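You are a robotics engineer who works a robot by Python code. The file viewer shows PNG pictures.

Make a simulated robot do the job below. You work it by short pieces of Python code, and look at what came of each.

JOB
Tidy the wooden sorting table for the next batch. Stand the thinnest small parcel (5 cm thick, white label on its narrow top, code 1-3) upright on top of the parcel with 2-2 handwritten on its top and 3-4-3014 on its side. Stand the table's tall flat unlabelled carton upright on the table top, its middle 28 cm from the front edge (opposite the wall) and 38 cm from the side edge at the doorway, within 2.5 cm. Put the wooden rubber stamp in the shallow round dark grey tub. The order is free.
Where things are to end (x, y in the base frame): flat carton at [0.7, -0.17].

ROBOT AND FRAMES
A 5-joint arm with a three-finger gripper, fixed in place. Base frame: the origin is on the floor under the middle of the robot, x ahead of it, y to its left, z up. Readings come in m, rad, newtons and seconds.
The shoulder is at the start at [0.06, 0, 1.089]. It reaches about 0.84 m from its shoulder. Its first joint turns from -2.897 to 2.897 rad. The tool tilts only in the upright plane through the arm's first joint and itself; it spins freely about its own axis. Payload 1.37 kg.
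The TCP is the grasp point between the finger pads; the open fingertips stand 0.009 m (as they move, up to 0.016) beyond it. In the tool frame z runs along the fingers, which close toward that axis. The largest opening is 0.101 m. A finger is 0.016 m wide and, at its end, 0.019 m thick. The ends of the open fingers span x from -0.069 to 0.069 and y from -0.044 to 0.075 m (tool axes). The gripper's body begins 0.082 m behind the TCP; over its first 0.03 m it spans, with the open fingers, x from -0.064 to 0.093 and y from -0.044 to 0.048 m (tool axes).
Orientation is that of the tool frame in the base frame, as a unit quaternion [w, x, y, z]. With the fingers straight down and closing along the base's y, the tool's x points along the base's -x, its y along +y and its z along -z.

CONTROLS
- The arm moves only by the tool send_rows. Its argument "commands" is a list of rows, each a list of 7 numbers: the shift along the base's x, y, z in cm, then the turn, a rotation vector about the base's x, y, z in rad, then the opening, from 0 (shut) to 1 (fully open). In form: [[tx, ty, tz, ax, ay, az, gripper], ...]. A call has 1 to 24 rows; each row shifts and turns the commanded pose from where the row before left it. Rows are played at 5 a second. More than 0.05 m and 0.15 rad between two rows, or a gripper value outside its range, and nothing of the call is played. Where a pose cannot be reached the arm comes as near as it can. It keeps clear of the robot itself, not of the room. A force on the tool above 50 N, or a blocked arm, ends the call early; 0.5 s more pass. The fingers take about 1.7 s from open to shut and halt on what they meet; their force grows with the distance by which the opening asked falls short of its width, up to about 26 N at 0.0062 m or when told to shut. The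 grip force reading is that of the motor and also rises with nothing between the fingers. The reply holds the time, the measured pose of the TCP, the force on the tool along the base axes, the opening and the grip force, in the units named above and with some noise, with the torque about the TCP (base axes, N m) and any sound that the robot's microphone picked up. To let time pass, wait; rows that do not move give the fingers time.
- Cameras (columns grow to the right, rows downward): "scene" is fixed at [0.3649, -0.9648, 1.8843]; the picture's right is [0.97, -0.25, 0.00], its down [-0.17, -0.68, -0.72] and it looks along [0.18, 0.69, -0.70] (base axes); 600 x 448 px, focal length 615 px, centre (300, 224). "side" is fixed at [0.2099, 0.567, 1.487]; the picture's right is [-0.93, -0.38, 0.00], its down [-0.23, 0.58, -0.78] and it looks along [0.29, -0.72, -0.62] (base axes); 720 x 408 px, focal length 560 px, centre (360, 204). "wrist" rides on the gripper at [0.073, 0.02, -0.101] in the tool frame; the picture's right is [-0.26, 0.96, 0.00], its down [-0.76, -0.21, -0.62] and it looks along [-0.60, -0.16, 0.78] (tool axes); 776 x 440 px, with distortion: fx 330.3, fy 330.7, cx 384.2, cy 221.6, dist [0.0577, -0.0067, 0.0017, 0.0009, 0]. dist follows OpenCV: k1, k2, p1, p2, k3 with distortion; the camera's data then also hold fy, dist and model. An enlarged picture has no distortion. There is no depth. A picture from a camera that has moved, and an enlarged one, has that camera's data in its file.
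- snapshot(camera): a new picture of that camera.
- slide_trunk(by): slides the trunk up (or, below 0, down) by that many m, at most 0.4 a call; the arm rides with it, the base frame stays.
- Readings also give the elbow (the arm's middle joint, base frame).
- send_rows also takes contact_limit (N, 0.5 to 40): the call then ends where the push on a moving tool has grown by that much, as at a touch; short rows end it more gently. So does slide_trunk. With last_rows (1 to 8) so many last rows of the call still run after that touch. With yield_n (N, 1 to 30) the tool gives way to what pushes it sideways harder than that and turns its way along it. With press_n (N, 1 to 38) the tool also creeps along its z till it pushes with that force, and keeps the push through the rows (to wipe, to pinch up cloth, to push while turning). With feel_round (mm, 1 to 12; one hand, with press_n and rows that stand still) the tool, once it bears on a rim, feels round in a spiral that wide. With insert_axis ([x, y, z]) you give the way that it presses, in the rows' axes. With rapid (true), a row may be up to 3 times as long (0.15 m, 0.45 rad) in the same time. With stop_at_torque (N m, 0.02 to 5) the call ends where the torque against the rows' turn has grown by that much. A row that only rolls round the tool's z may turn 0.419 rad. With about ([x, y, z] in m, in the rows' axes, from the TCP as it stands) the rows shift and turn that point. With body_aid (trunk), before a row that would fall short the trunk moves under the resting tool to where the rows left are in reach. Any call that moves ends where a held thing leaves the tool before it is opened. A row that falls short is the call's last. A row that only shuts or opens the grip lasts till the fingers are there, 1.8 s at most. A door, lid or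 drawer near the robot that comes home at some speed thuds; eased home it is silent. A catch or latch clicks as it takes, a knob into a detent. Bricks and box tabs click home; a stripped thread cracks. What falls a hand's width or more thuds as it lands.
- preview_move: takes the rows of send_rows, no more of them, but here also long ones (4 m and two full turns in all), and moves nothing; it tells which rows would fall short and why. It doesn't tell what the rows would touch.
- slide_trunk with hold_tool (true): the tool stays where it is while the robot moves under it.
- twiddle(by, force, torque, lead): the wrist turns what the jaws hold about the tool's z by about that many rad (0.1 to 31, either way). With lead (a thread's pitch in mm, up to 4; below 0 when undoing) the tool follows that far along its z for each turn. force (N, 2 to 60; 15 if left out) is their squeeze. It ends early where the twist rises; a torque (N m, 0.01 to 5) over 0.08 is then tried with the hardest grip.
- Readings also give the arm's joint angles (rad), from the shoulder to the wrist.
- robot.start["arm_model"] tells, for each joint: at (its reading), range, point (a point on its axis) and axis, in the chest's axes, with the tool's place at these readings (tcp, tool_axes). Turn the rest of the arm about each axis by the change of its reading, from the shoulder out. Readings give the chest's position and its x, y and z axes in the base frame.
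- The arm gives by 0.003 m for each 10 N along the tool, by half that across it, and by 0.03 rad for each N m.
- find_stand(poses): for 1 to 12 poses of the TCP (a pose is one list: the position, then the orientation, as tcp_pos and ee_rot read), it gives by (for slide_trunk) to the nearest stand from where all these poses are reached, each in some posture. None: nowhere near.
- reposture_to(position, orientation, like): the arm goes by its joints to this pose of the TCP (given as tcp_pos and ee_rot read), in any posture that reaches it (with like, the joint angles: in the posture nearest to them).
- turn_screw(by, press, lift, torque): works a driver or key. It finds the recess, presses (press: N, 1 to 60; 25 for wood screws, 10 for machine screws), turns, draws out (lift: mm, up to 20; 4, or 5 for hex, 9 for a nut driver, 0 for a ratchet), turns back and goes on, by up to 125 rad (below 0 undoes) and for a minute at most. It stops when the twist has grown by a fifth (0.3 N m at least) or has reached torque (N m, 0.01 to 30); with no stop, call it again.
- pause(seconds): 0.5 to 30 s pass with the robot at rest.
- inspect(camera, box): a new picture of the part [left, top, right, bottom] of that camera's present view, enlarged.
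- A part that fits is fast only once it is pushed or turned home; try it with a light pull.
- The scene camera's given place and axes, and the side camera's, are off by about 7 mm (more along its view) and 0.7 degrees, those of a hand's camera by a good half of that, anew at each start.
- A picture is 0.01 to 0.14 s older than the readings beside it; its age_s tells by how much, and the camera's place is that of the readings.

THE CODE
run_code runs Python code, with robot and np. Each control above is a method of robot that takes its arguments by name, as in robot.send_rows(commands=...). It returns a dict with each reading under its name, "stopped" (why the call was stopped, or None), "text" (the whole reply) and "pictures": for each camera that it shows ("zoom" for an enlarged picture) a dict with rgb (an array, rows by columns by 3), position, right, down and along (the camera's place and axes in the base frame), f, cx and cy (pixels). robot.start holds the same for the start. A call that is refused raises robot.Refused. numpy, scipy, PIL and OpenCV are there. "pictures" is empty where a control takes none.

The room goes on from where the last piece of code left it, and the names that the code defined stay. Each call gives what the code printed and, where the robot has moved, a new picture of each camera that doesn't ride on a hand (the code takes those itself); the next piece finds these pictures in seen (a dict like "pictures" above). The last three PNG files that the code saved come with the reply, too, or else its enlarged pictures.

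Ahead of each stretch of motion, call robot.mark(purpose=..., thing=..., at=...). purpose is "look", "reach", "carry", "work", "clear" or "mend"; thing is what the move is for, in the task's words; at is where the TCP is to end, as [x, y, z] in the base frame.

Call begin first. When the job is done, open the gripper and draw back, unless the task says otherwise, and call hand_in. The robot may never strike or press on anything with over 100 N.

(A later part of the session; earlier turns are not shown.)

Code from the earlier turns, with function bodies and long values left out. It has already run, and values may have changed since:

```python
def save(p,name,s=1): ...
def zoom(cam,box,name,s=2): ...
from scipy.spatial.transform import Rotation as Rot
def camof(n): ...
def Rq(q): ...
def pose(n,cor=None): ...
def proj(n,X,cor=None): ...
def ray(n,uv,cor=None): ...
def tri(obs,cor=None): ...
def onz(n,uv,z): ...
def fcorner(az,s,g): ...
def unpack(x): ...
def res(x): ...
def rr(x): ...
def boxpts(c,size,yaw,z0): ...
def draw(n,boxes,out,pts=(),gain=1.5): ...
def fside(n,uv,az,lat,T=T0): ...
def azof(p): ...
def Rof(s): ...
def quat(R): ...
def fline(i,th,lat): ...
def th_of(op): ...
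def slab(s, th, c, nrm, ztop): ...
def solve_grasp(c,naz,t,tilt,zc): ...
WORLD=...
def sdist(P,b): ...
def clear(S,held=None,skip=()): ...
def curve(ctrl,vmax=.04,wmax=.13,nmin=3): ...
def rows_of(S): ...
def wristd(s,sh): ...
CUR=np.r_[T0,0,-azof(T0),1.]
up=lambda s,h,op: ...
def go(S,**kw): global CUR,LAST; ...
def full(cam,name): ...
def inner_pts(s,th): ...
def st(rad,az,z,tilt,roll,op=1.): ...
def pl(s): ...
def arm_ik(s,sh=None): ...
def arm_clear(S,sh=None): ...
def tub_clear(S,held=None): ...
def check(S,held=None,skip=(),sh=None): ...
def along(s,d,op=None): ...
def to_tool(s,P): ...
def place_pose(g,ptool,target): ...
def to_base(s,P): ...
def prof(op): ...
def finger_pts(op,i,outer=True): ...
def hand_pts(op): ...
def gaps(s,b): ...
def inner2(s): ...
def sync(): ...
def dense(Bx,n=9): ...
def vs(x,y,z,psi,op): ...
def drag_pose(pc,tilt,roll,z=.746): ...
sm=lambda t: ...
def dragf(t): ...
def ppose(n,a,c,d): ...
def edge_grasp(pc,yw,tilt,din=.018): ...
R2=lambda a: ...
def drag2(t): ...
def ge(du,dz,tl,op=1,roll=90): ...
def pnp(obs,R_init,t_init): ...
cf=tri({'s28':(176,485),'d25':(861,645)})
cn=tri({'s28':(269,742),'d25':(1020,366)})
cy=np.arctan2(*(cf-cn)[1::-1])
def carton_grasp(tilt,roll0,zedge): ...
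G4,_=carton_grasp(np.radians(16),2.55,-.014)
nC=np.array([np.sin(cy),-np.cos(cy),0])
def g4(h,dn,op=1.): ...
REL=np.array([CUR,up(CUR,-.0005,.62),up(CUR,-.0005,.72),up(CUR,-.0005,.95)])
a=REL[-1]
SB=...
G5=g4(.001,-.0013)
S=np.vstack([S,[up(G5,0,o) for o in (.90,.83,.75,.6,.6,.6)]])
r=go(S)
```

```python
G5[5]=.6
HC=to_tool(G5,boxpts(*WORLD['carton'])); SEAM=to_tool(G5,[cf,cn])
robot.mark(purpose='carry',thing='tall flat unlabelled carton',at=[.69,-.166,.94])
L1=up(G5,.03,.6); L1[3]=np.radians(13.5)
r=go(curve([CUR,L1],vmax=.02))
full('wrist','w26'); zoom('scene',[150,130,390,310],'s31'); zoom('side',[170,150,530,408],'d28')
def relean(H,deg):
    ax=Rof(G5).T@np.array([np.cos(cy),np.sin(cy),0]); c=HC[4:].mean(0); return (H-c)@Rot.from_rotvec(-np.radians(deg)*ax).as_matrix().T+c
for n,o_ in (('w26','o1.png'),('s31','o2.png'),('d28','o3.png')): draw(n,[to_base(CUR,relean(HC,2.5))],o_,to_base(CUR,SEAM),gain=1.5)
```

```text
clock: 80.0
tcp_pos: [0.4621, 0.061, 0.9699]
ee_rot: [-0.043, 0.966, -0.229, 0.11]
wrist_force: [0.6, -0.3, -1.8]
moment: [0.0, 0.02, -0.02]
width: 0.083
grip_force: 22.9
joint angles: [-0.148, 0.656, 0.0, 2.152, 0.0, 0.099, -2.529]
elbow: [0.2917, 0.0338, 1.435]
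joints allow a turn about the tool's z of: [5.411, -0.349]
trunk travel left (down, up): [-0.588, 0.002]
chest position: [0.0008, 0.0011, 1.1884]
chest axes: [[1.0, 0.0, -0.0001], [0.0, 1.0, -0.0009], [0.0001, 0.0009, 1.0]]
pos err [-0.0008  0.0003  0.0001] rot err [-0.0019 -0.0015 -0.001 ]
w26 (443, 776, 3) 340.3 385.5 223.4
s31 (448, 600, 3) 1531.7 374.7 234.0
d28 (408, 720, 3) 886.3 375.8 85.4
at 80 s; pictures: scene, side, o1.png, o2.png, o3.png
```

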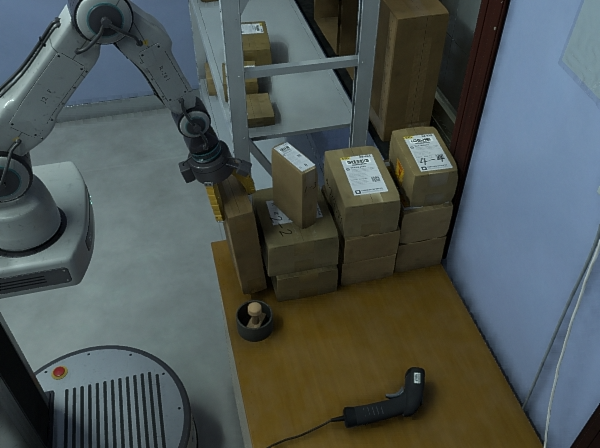

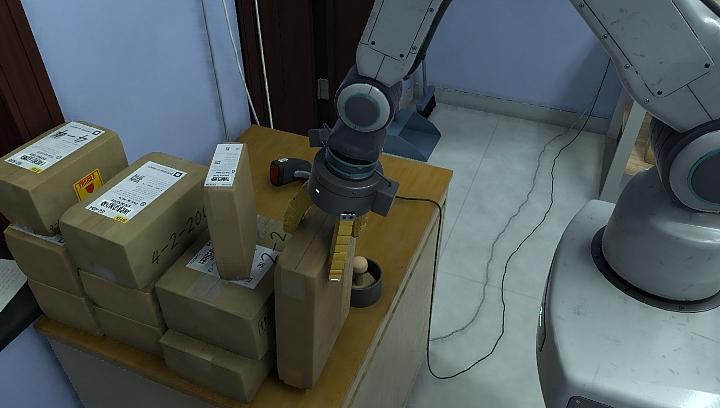

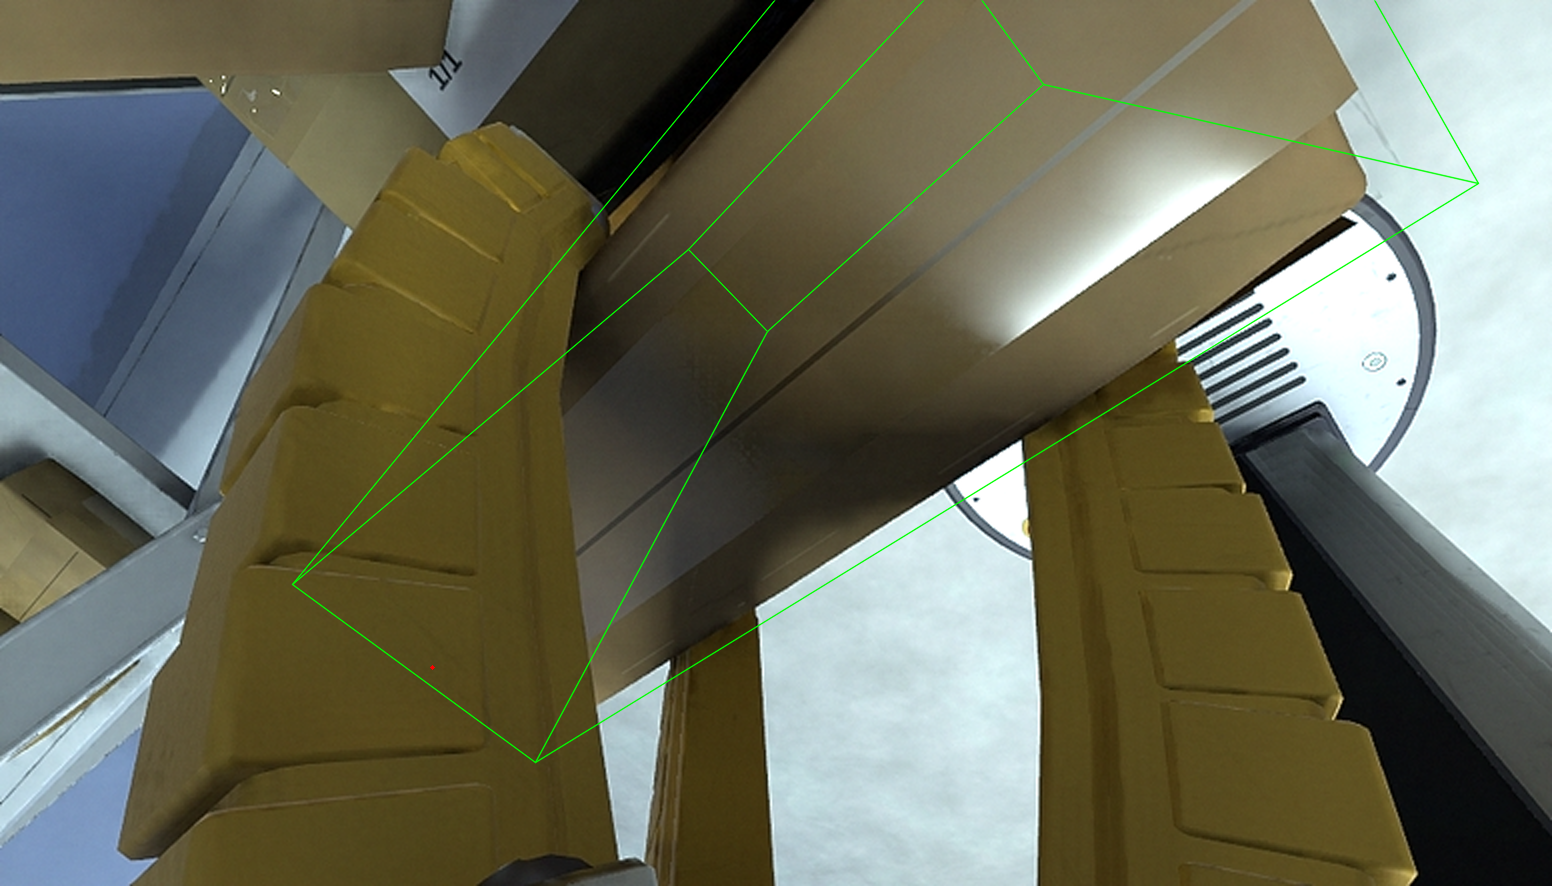

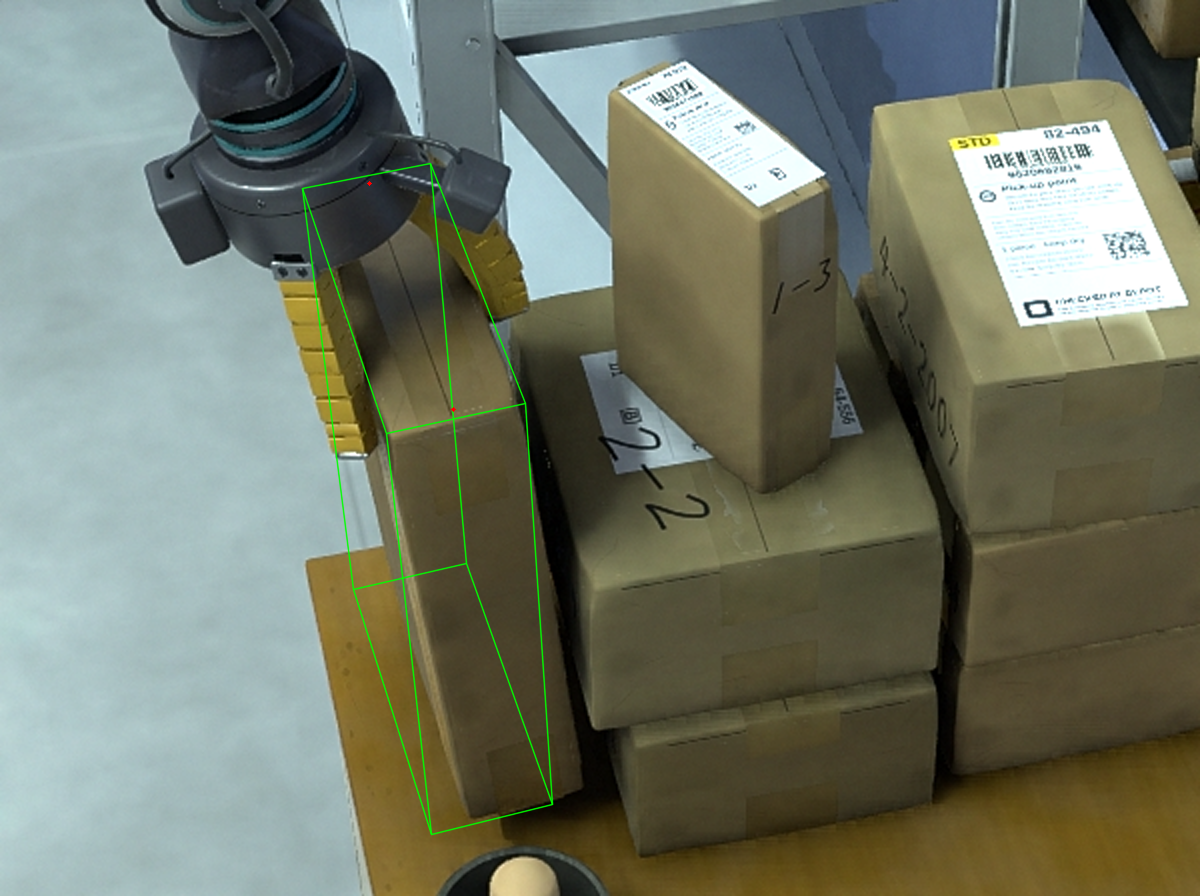

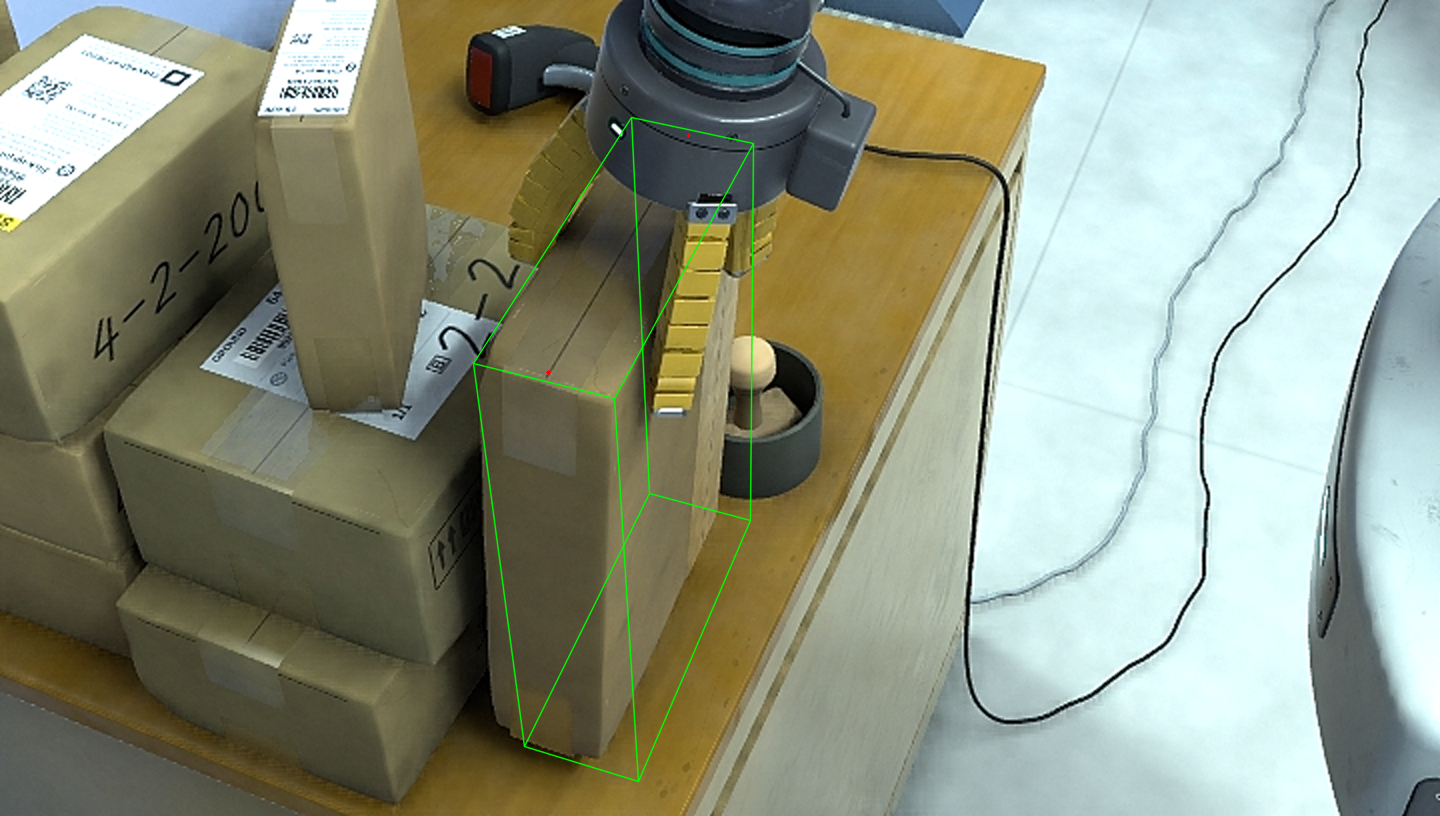

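```python
for dg in (5.5,6,6.5,7,7.5):
    P=to_base(CUR,relean(HC,dg)); print(dg,proj('d28',P[:4]).round(0).tolist(),proj('s31',P[:4]).round(0).tolist())
H2=relean(HC,6.6)
P4=place_pose(np.r_[0,0,0,np.radians(10.8),CUR[4],.6],H2[:4].mean(0),[.699,-.17,.70]); P4[2]+=.70-to_base(P4,H2)[:,2].min()
print(P4,arm_ik(P4)[3],to_base(P4,H2[:4]).round(4))
ro=CUR[4]; rd=np.radians
S=curve([CUR,np.r_[.458,.058,1.05,rd(8.5),ro,.6],np.r_[.456,.0,1.065,rd(8.5),ro+.1,.6],np.r_[.45,-.13,1.06,rd(8.5),ro+.2,.6],np.r_[.53,-.185,1.05,rd(9.5),ro+.15,.6],np.r_[.672,-.172,1.0,rd(10.8),ro,.6],up(P4,.014,.6)],vmax=.028)
check(S[1:],dense(H2,25),skip=('carton',))
for k in ('2-2','stamp','thin'): print(k,[clear([s],dense(H2,25)).get(k,(None,))[0] for s in S])
print(robot.preview_move(commands=rows_of(np.vstack([S,up(P4,-.003,.6)])))['text'])
```

```text
5.5 [[626.0, 485.0], [498.0, 736.0], [611.0, 775.0], [727.0, 515.0]] [[579.0, 795.0], [492.0, 555.0], [380.0, 584.0], [459.0, 829.0]]
6 [[622.0, 483.0], [493.0, 734.0], [607.0, 773.0], [723.0, 514.0]] [[584.0, 793.0], [496.0, 553.0], [384.0, 583.0], [464.0, 828.0]]
6.5 [[618.0, 482.0], [489.0, 732.0], [602.0, 772.0], [719.0, 514.0]] [[588.0, 792.0], [500.0, 552.0], [389.0, 583.0], [469.0, 827.0]]
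7 [[615.0, 480.0], [485.0, 731.0], [598.0, 771.0], [715.0, 513.0]] [[593.0, 790.0], [504.0, 550.0], [393.0, 582.0], [473.0, 826.0]]
7.5 [[611.0, 479.0], [480.0, 729.0], [593.0, 770.0], [711.0, 512.0]] [[597.0, 788.0], [509.0, 549.0], [397.0, 581.0], [478.0, 825.0]]
[ 0.67999488 -0.16123199  0.94231336  0.18849556  2.52732164  0.6       ] 0.5976459838165025 [[ 0.6988 -0.2601  0.7028]
 [ 0.7557 -0.0999  0.7015]
 [ 0.6992 -0.0799  0.7   ]
 [ 0.6423 -0.2401  0.7013]]
20 rows hand {'thin': (0.0649, 0), '2-2': (0.0055, 0), 'low': (0.0194, 0), 'table': (0.014, 20), 'shelf': (0.0721, 0), 'tub': (0.0333, 1), 'stamp': (0.0171, 12), 'scanner': (0.0466, 16), '4-2': (0.0423, 20)} arm ({}, 0.5974) tub 0.0325
2-2 [0.0038, 0.0055, 0.01, 0.0172, 0.0253, 0.0313, 0.0307, 0.0284, 0.0246, 0.0184, 0.0124, 0.0344, 0.0441, 0.0461, 0.0508, 0.0525, 0.0522, 0.0505, 0.0476, 0.0429, 0.0389, 0.0366]
stamp [0.0471, 0.0463, 0.0437, 0.0362, 0.0273, 0.0293, 0.0323, 0.0327, 0.0317, 0.0297, 0.0271, 0.0239, 0.0201, 0.0171, 0.0342, 0.0595, None, None, None, None, None, None]
thin [0.0643, 0.0649, 0.0665, 0.0703, 0.0734, 0.0729, 0.0775, None, None, None, None, None, None, None, None, None, None, None, None, None, None, None]
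every row is in reach
at 80 s; pictures: scene, side
```

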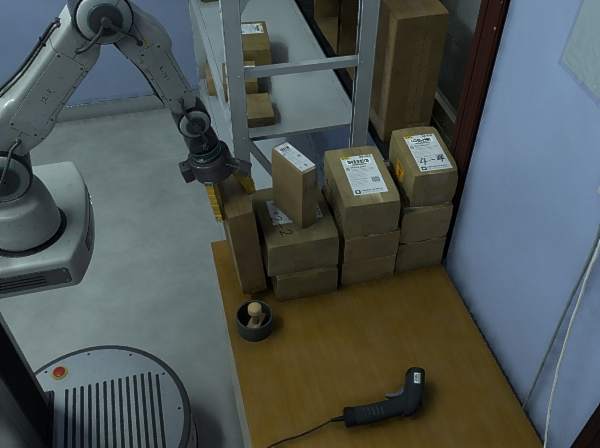

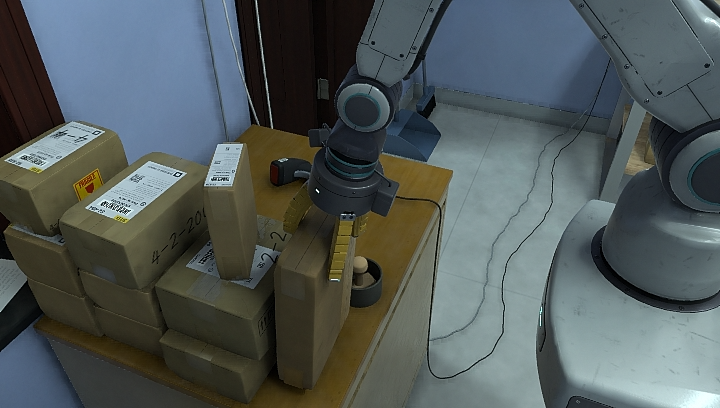

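```python
S=curve([CUR,np.r_[.457,.058,1.052,rd(8.5),ro,.6],np.r_[.455,.0,1.068,rd(8.5),ro+.1,.6],np.r_[.443,-.145,1.066,rd(8.5),ro+.2,.6],np.r_[.535,-.192,1.06,rd(9.5),ro+.15,.6],np.r_[.672,-.172,1.005,rd(10.8),ro,.6],up(P4,.014,.6)],vmax=.028)
check(S[3:],dense(H2,25),skip=('carton',))
fine=np.vstack([np.linspace(a_,b_,4) for a_,b_ in zip(S[3:-1],S[4:])]); c=clear(fine,dense(H2,25),('carton','table')); print(c); assert min(v[0] for v in c.values())>.014
r=go(S)
full('wrist','w27'); zoom('scene',[250,200,490,380],'s32'); zoom('side',[170,50,450,260],'d29')
for n,o_ in (('w27','o1.png'),('s32','o2.png'),('d29','o3.png')): draw(n,[to_base(CUR,H2)],o_,to_base(CUR,SEAM),gain=1.5)
```

```text
19 rows hand {'thin': (0.0706, 0), '2-2': (0.0172, 0), 'low': (0.0316, 19), 'table': (0.014, 19), 'shelf': (0.0796, 0), 'tub': (0.0409, 0), 'stamp': (0.0267, 10), 'scanner': (0.0456, 15), '4-2': (0.0423, 19)} arm ({}, 0.5974) tub 0.0409
{'thin': (0.0706, 0), '2-2': (0.0172, 0), 'low': (0.0316, 75), 'shelf': (0.0796, 0), 'tub': (0.0409, 0), 'stamp': (0.0255, 42), 'scanner': (0.0456, 59), '4-2': (0.0423, 75)}
clock: 84.9
tcp_pos: [0.6803, -0.1606, 0.954]
ee_rot: [-0.017, 0.902, -0.421, 0.092]
wrist_force: [0.0, -0.3, -1.8]
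moment: [0.0, -0.02, -0.01]
width: 0.083
grip_force: 21.4
joint angles: [0.255, 1.318, 0.0, 0.588, 0.0, 1.049, -2.524]
elbow: [0.3837, -0.085, 1.2389]
joints allow a turn about the tool's z of: [5.411, -0.349]
trunk travel left (down, up): [-0.588, 0.002]
chest position: [0.0007, 0.001, 1.1893]
chest axes: [[1.0, 0.0, -0.0007], [0.0, 1.0, -0.0002], [0.0007, 0.0002, 1.0]]
pos err [ 0.0003  0.0006 -0.0023] rot err [ 0.0012  0.0008 -0.0051]
w27 (443, 776, 3) 340.3 385.5 223.4
s32 (448, 600, 3) 1531.7 125.8 59.7
d29 (408, 720, 3) 1088.9 457.1 299.2
at 85 s; pictures: scene, side, o1.png, o2.png, o3.png
```

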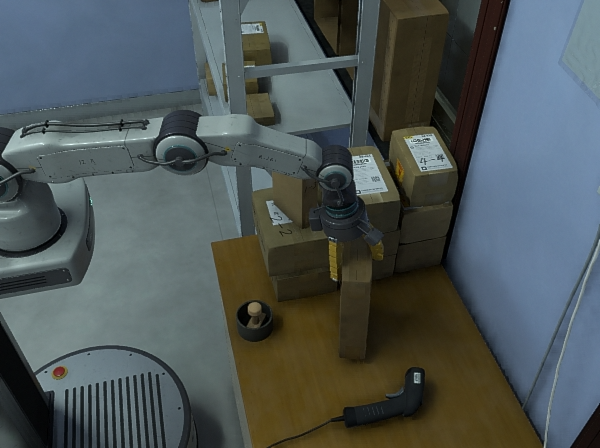

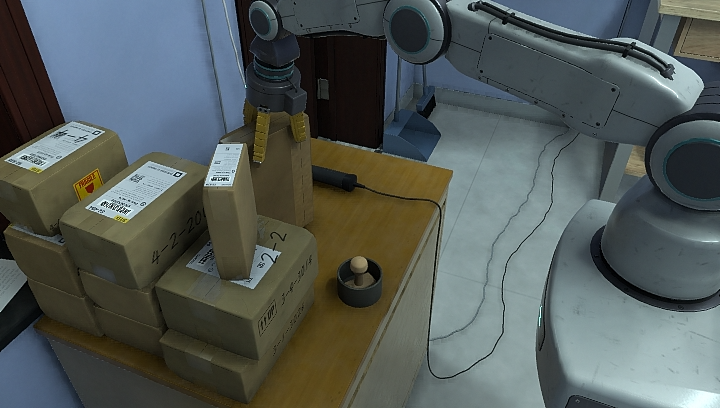

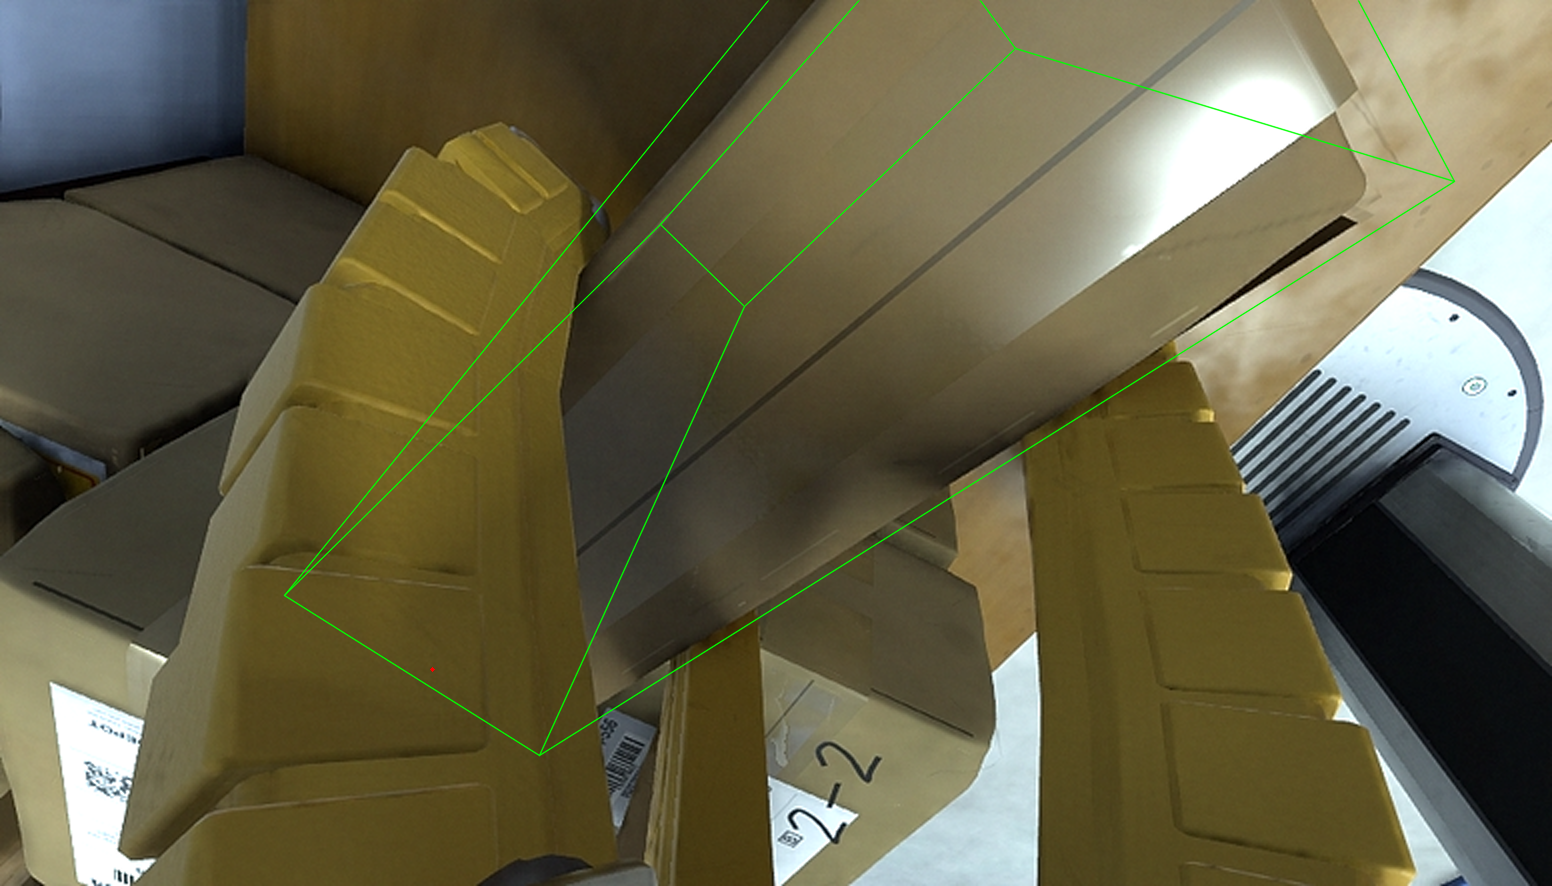

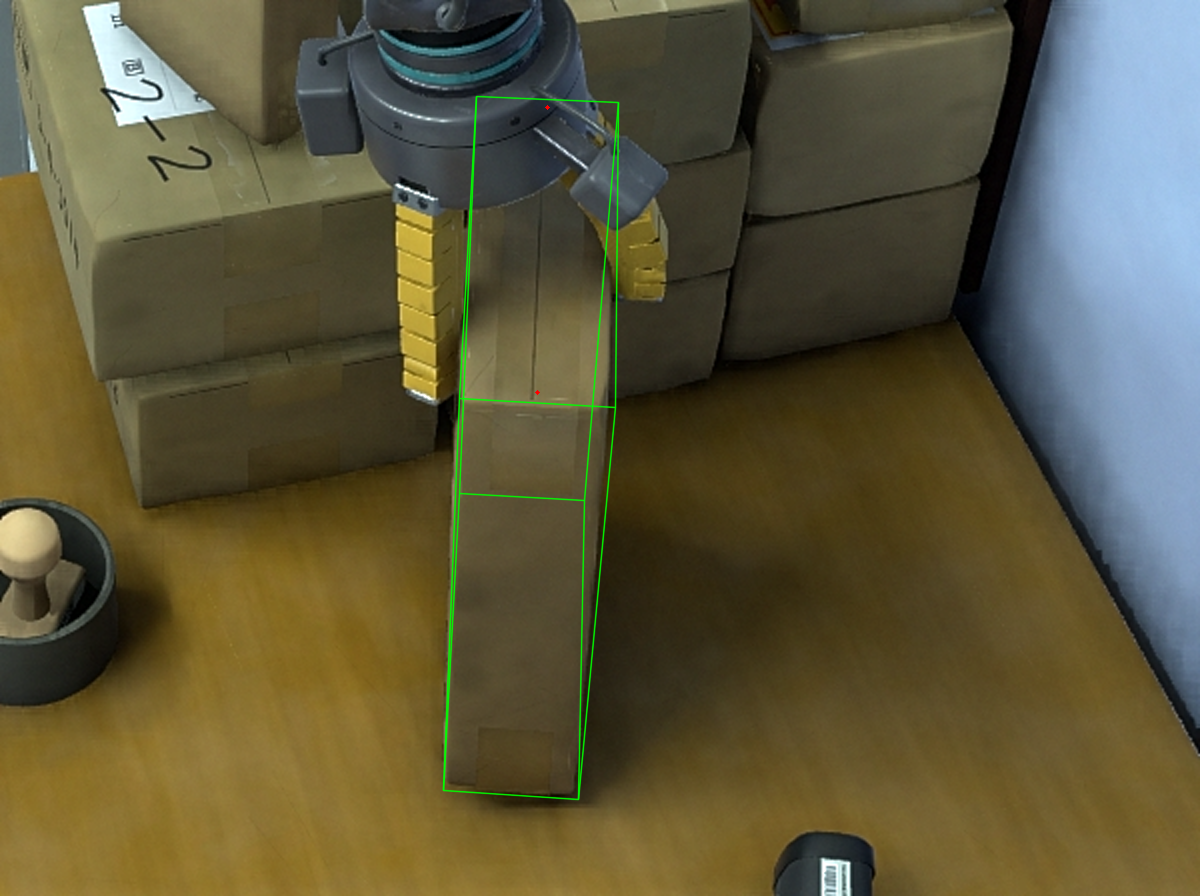

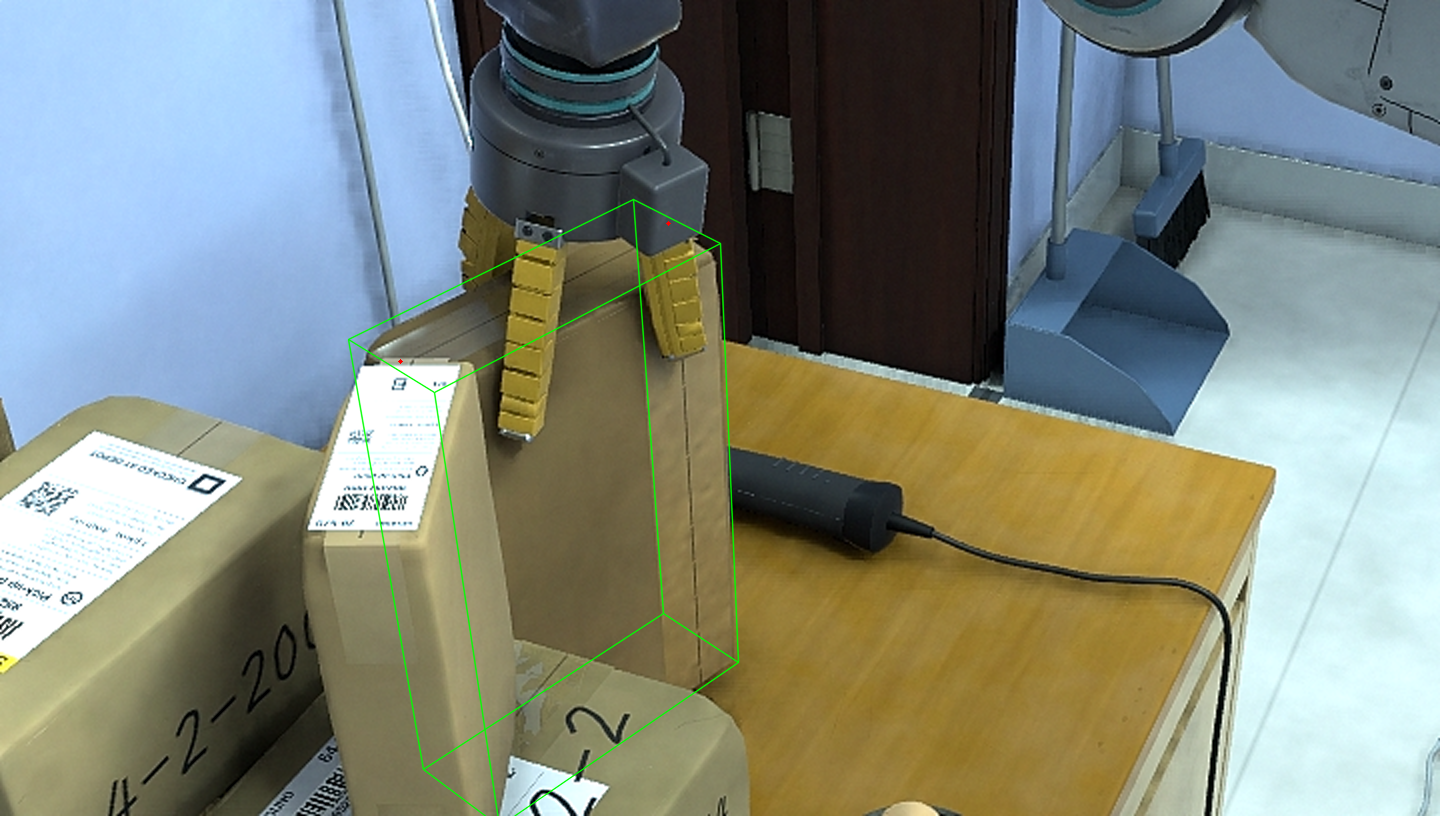

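```python
r=go(np.array([CUR]+[up(P4,h,.6) for h in (.009,.006,.004,.002,.0005,-.001,-.0025,-.004)]),contact_limit=3); sync()
B=to_base(CUR,H2); print(B[:4].round(4),B[:4].mean(0))
e=B[1]-B[0]; WORLD['carton']=(tuple(B[:4,:2].mean(0)),(.17,.06,.265),np.arctan2(e[1],e[0]),.70)
u4=np.array([np.cos(azof(CUR)),np.sin(azof(CUR)),0]); c4=CUR.copy()
def p4(du,h,tl,op): return np.r_[c4[:3]+du*u4+[0,0,h],rd(tl),c4[4],op]
REL=np.array([CUR,p4(.002,-.001,10.8,.6),p4(.002,-.001,10.8,.84),p4(.004,-.001,11.3,.92),p4(.004,-.001,11.3,1)]); a=REL[-1]
SB=curve([a,p4(0,.06,12.5,1),p4(-.03,.11,14,1),np.r_[.55,-.24,1.11,rd(14),c4[4],1]],vmax=.035)
print([gaps(s,WORLD['carton']).round(4).tolist() for s in SB[:5]]); check(SB[1:])
print(robot.preview_move(commands=rows_of(np.vstack([REL,SB[1:]])))['text'])
```

```text
clock: 86.8
tcp_pos: [0.6804, -0.1616, 0.943]
ee_rot: [-0.017, 0.902, -0.421, 0.092]
wrist_force: [-0.1, 0.1, -2.0]
moment: [0.09, -0.01, 0.03]
width: 0.083
grip_force: 22.2
joint angles: [0.255, 1.342, 0.0, 0.576, 0.0, 1.035, -2.524]
elbow: [0.3867, -0.0832, 1.2302]
joints allow a turn about the tool's z of: [5.411, -0.349]
trunk travel left (down, up): [-0.588, 0.002]
chest position: [0.0006, 0.0009, 1.1893]
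chest axes: [[1.0, 0.0, -0.0007], [0.0, 1.0, -0.0002], [0.0007, 0.0002, 1.0]]
stopped in row 7: the force on the tool changed by as much as was asked; the commanded pose now lies on the row's line, as far along as the tool got
pos err [ 0.0004 -0.0004  0.0047] rot err [ 0.0012  0.0008 -0.0051]
[[ 0.6992 -0.2605  0.7035]
 [ 0.7561 -0.1003  0.7022]
 [ 0.6996 -0.0802  0.7007]
 [ 0.6427 -0.2404  0.702 ]] [ 0.69940164 -0.17037555  0.7021028 ]
[[0.0087, 0.0086, 0.0016], [0.0101, 0.0099, 0.0079], [0.016, 0.0159, 0.0216], [0.04, 0.0408, 0.0494], [0.0718, 0.0714, 0.0779]]
8 rows hand {'carton': (0.0079, 0), '2-2': (0.0701, 0), '4-2': (0.0545, 0)} arm ({}, 0.5979) tub 0.2311
every row is in reach
at 87 s; pictures: scene, side
```

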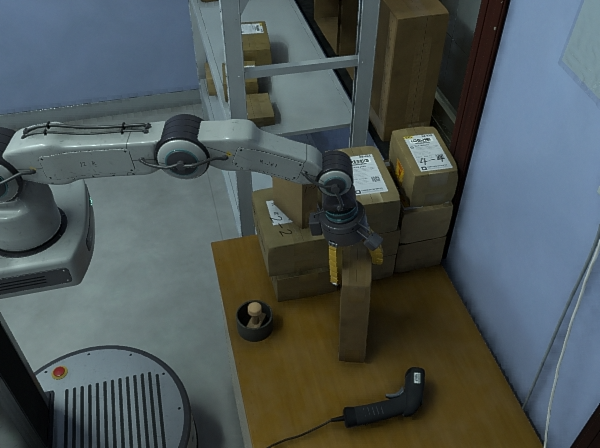

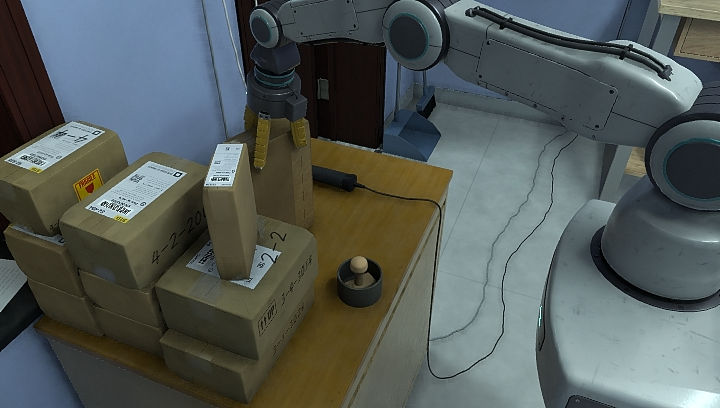

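```python
REL=np.array([CUR,p4(.002,-.0012,10.6,.6),p4(.002,-.0012,10.6,.84),p4(.002,-.0012,10.6,.92),p4(.0055,0,11.5,1),p4(.0055,0,11.5,1)]); a=REL[-1]
SB=curve([a,p4(.001,.06,12.5,1),p4(-.03,.11,14,1),np.r_[.55,-.24,1.11,rd(14),c4[4],1]],vmax=.035)
robot.mark(purpose='clear',thing='tall flat unlabelled carton',at=SB[-1][:3].round(4).tolist())
r=go(REL)
full('wrist','w28'); zoom('scene',[250,200,490,380],'s33')
for n,o_ in (('w28','o1.png'),('s33','o2.png')): draw(n,[boxpts(*WORLD['carton'])],o_,gain=1.5)
```

```text
clock: 88.7
tcp_pos: [0.6847, -0.1626, 0.9427]
ee_rot: [-0.017, 0.902, -0.421, 0.097]
wrist_force: [0.8, 0.3, 0.4]
moment: [-0.05, -0.01, 0.01]
width: 0.0987
grip_force: 0.1
joint angles: [0.255, 1.361, 0.0, 0.536, 0.0, 1.045, -2.525]
elbow: [0.3851, -0.084, 1.2259]
joints allow a turn about the tool's z of: [5.411, -0.349]
trunk travel left (down, up): [-0.588, 0.002]
chest position: [0.0004, 0.001, 1.1894]
chest axes: [[1.0, 0.0, -0.0005], [0.0, 1.0, -0.0003], [0.0005, 0.0003, 1.0]]
pos err [-0.001   0.0004 -0.0003] rot err [ 0.0001  0.0036 -0.0049]
w28 (443, 776, 3) 340.3 385.5 223.4
s33 (448, 600, 3) 1531.7 125.8 59.7
at 89 s; pictures: scene, side, s33.png, o1.png, o2.png
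```

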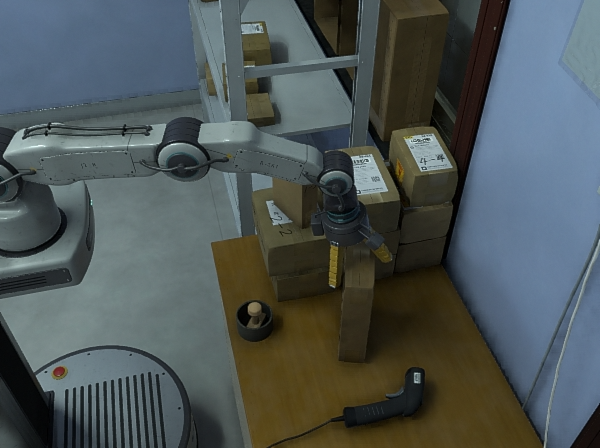

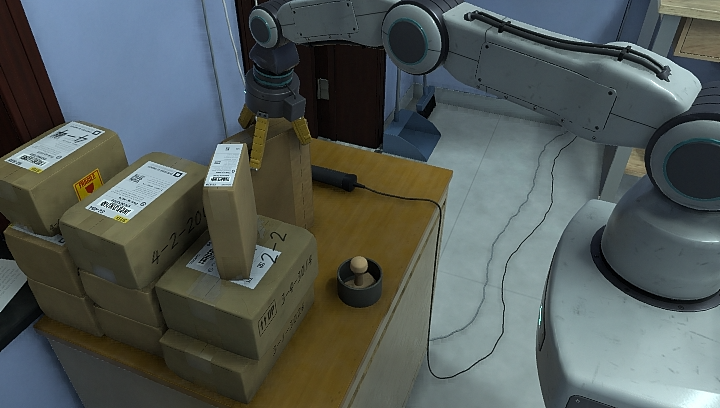

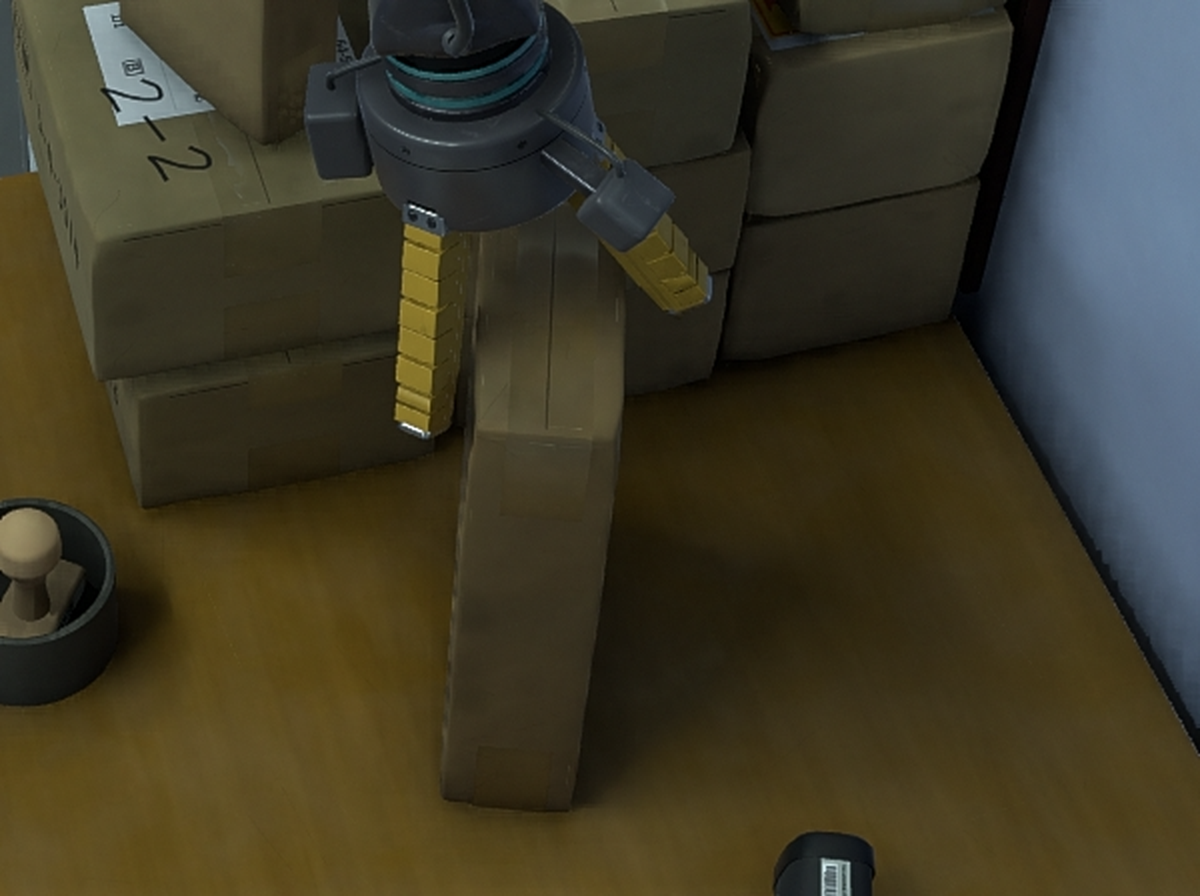

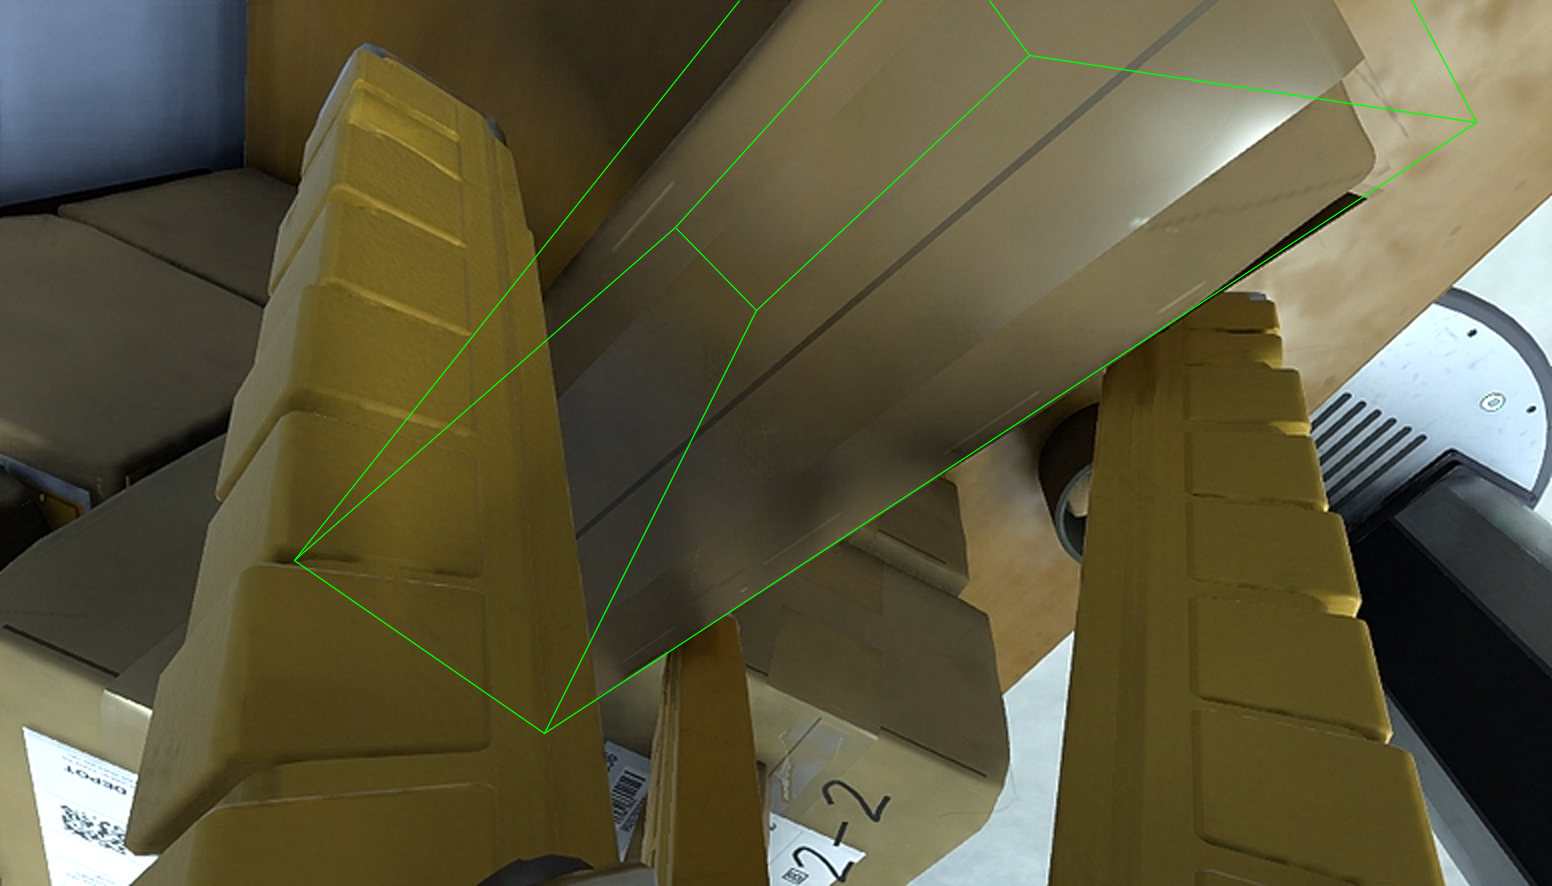

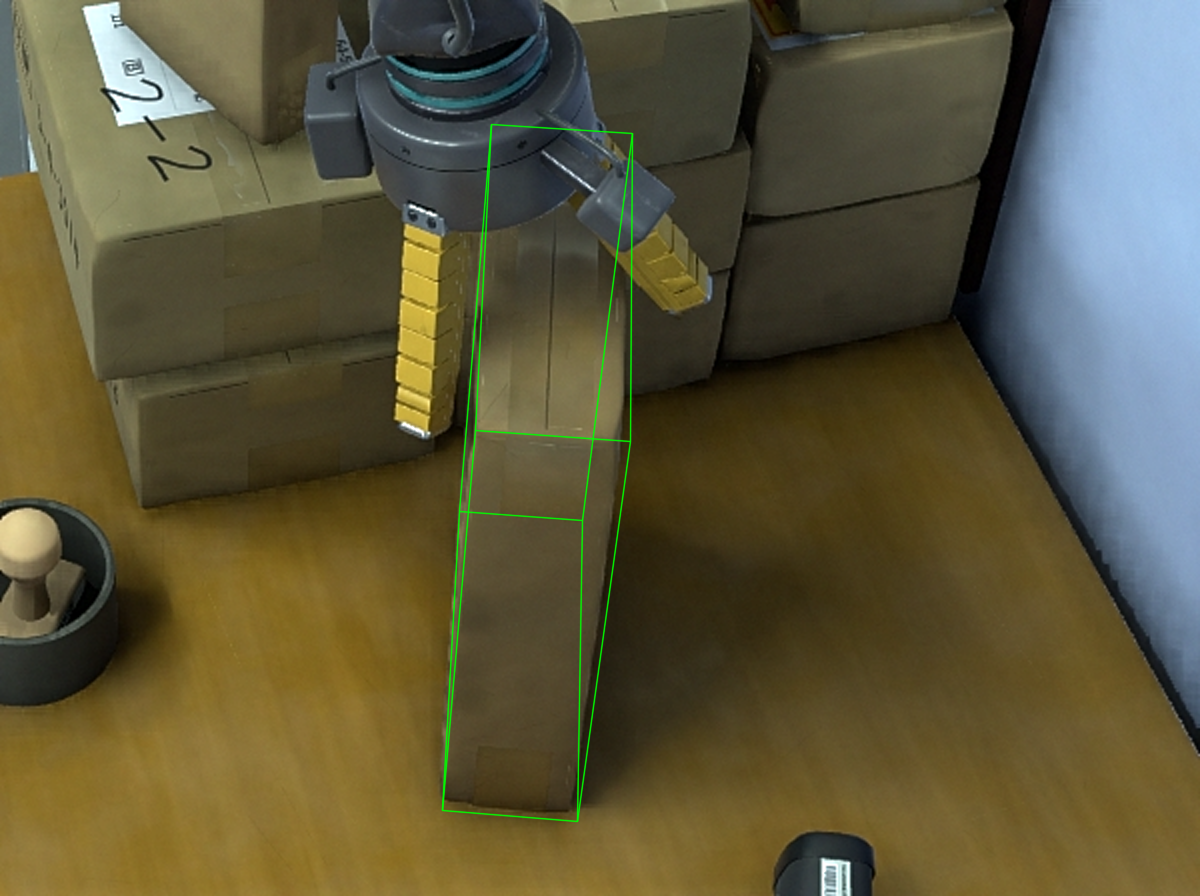

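```python
SB=curve([CUR,p4(.001,.06,12.5,1),p4(-.03,.11,14,1),np.r_[.52,-.22,1.11,rd(14),c4[4],1]],vmax=.035); check(SB[1:])
robot.mark(purpose='clear',thing='tall flat unlabelled carton',at=SB[-1][:3].round(4).tolist())
r=go(SB)
zoom('scene',[200,120,480,440],'s34'); zoom('scene',[280,215,440,335],'s35'); zoom('side',[140,90,440,320],'d30')
```

```text
9 rows hand {'carton': (0.0085, 0), '2-2': (0.0703, 0), '4-2': (0.0541, 0)} arm ({}, 0.5988) tub 0.232
clock: 91.3
tcp_pos: [0.5186, -0.2194, 1.1125]
ee_rot: [-0.01, 0.858, -0.499, 0.122]
wrist_force: [0.6, 0.2, 0.5]
moment: [0.0, -0.02, 0.0]
width: 0.0987
grip_force: 0.1
joint angles: [0.447, 0.569, 0.0, 1.578, 0.0, 0.749, -2.531]
elbow: [0.2507, -0.0909, 1.4566]
joints allow a turn about the tool's z of: [5.411, -0.349]
trunk travel left (down, up): [-0.588, 0.002]
chest position: [0.0002, 0.0005, 1.1888]
chest axes: [[1.0, 0.0, -0.0001], [0.0, 1.0, -0.0001], [0.0001, 0.0001, 1.0]]
pos err [-0.0014  0.0006  0.0025] rot err [-0.0017 -0.0004  0.0057]
s34 (448, 600, 3) 861.6 244.0 145.6
s35 (448, 600, 3) 2297.6 76.0 33.6
d30 (408, 720, 3) 994.3 484.2 202.2
at 91 s; pictures: scene, side, s34.png, s35.png, d30.png
```

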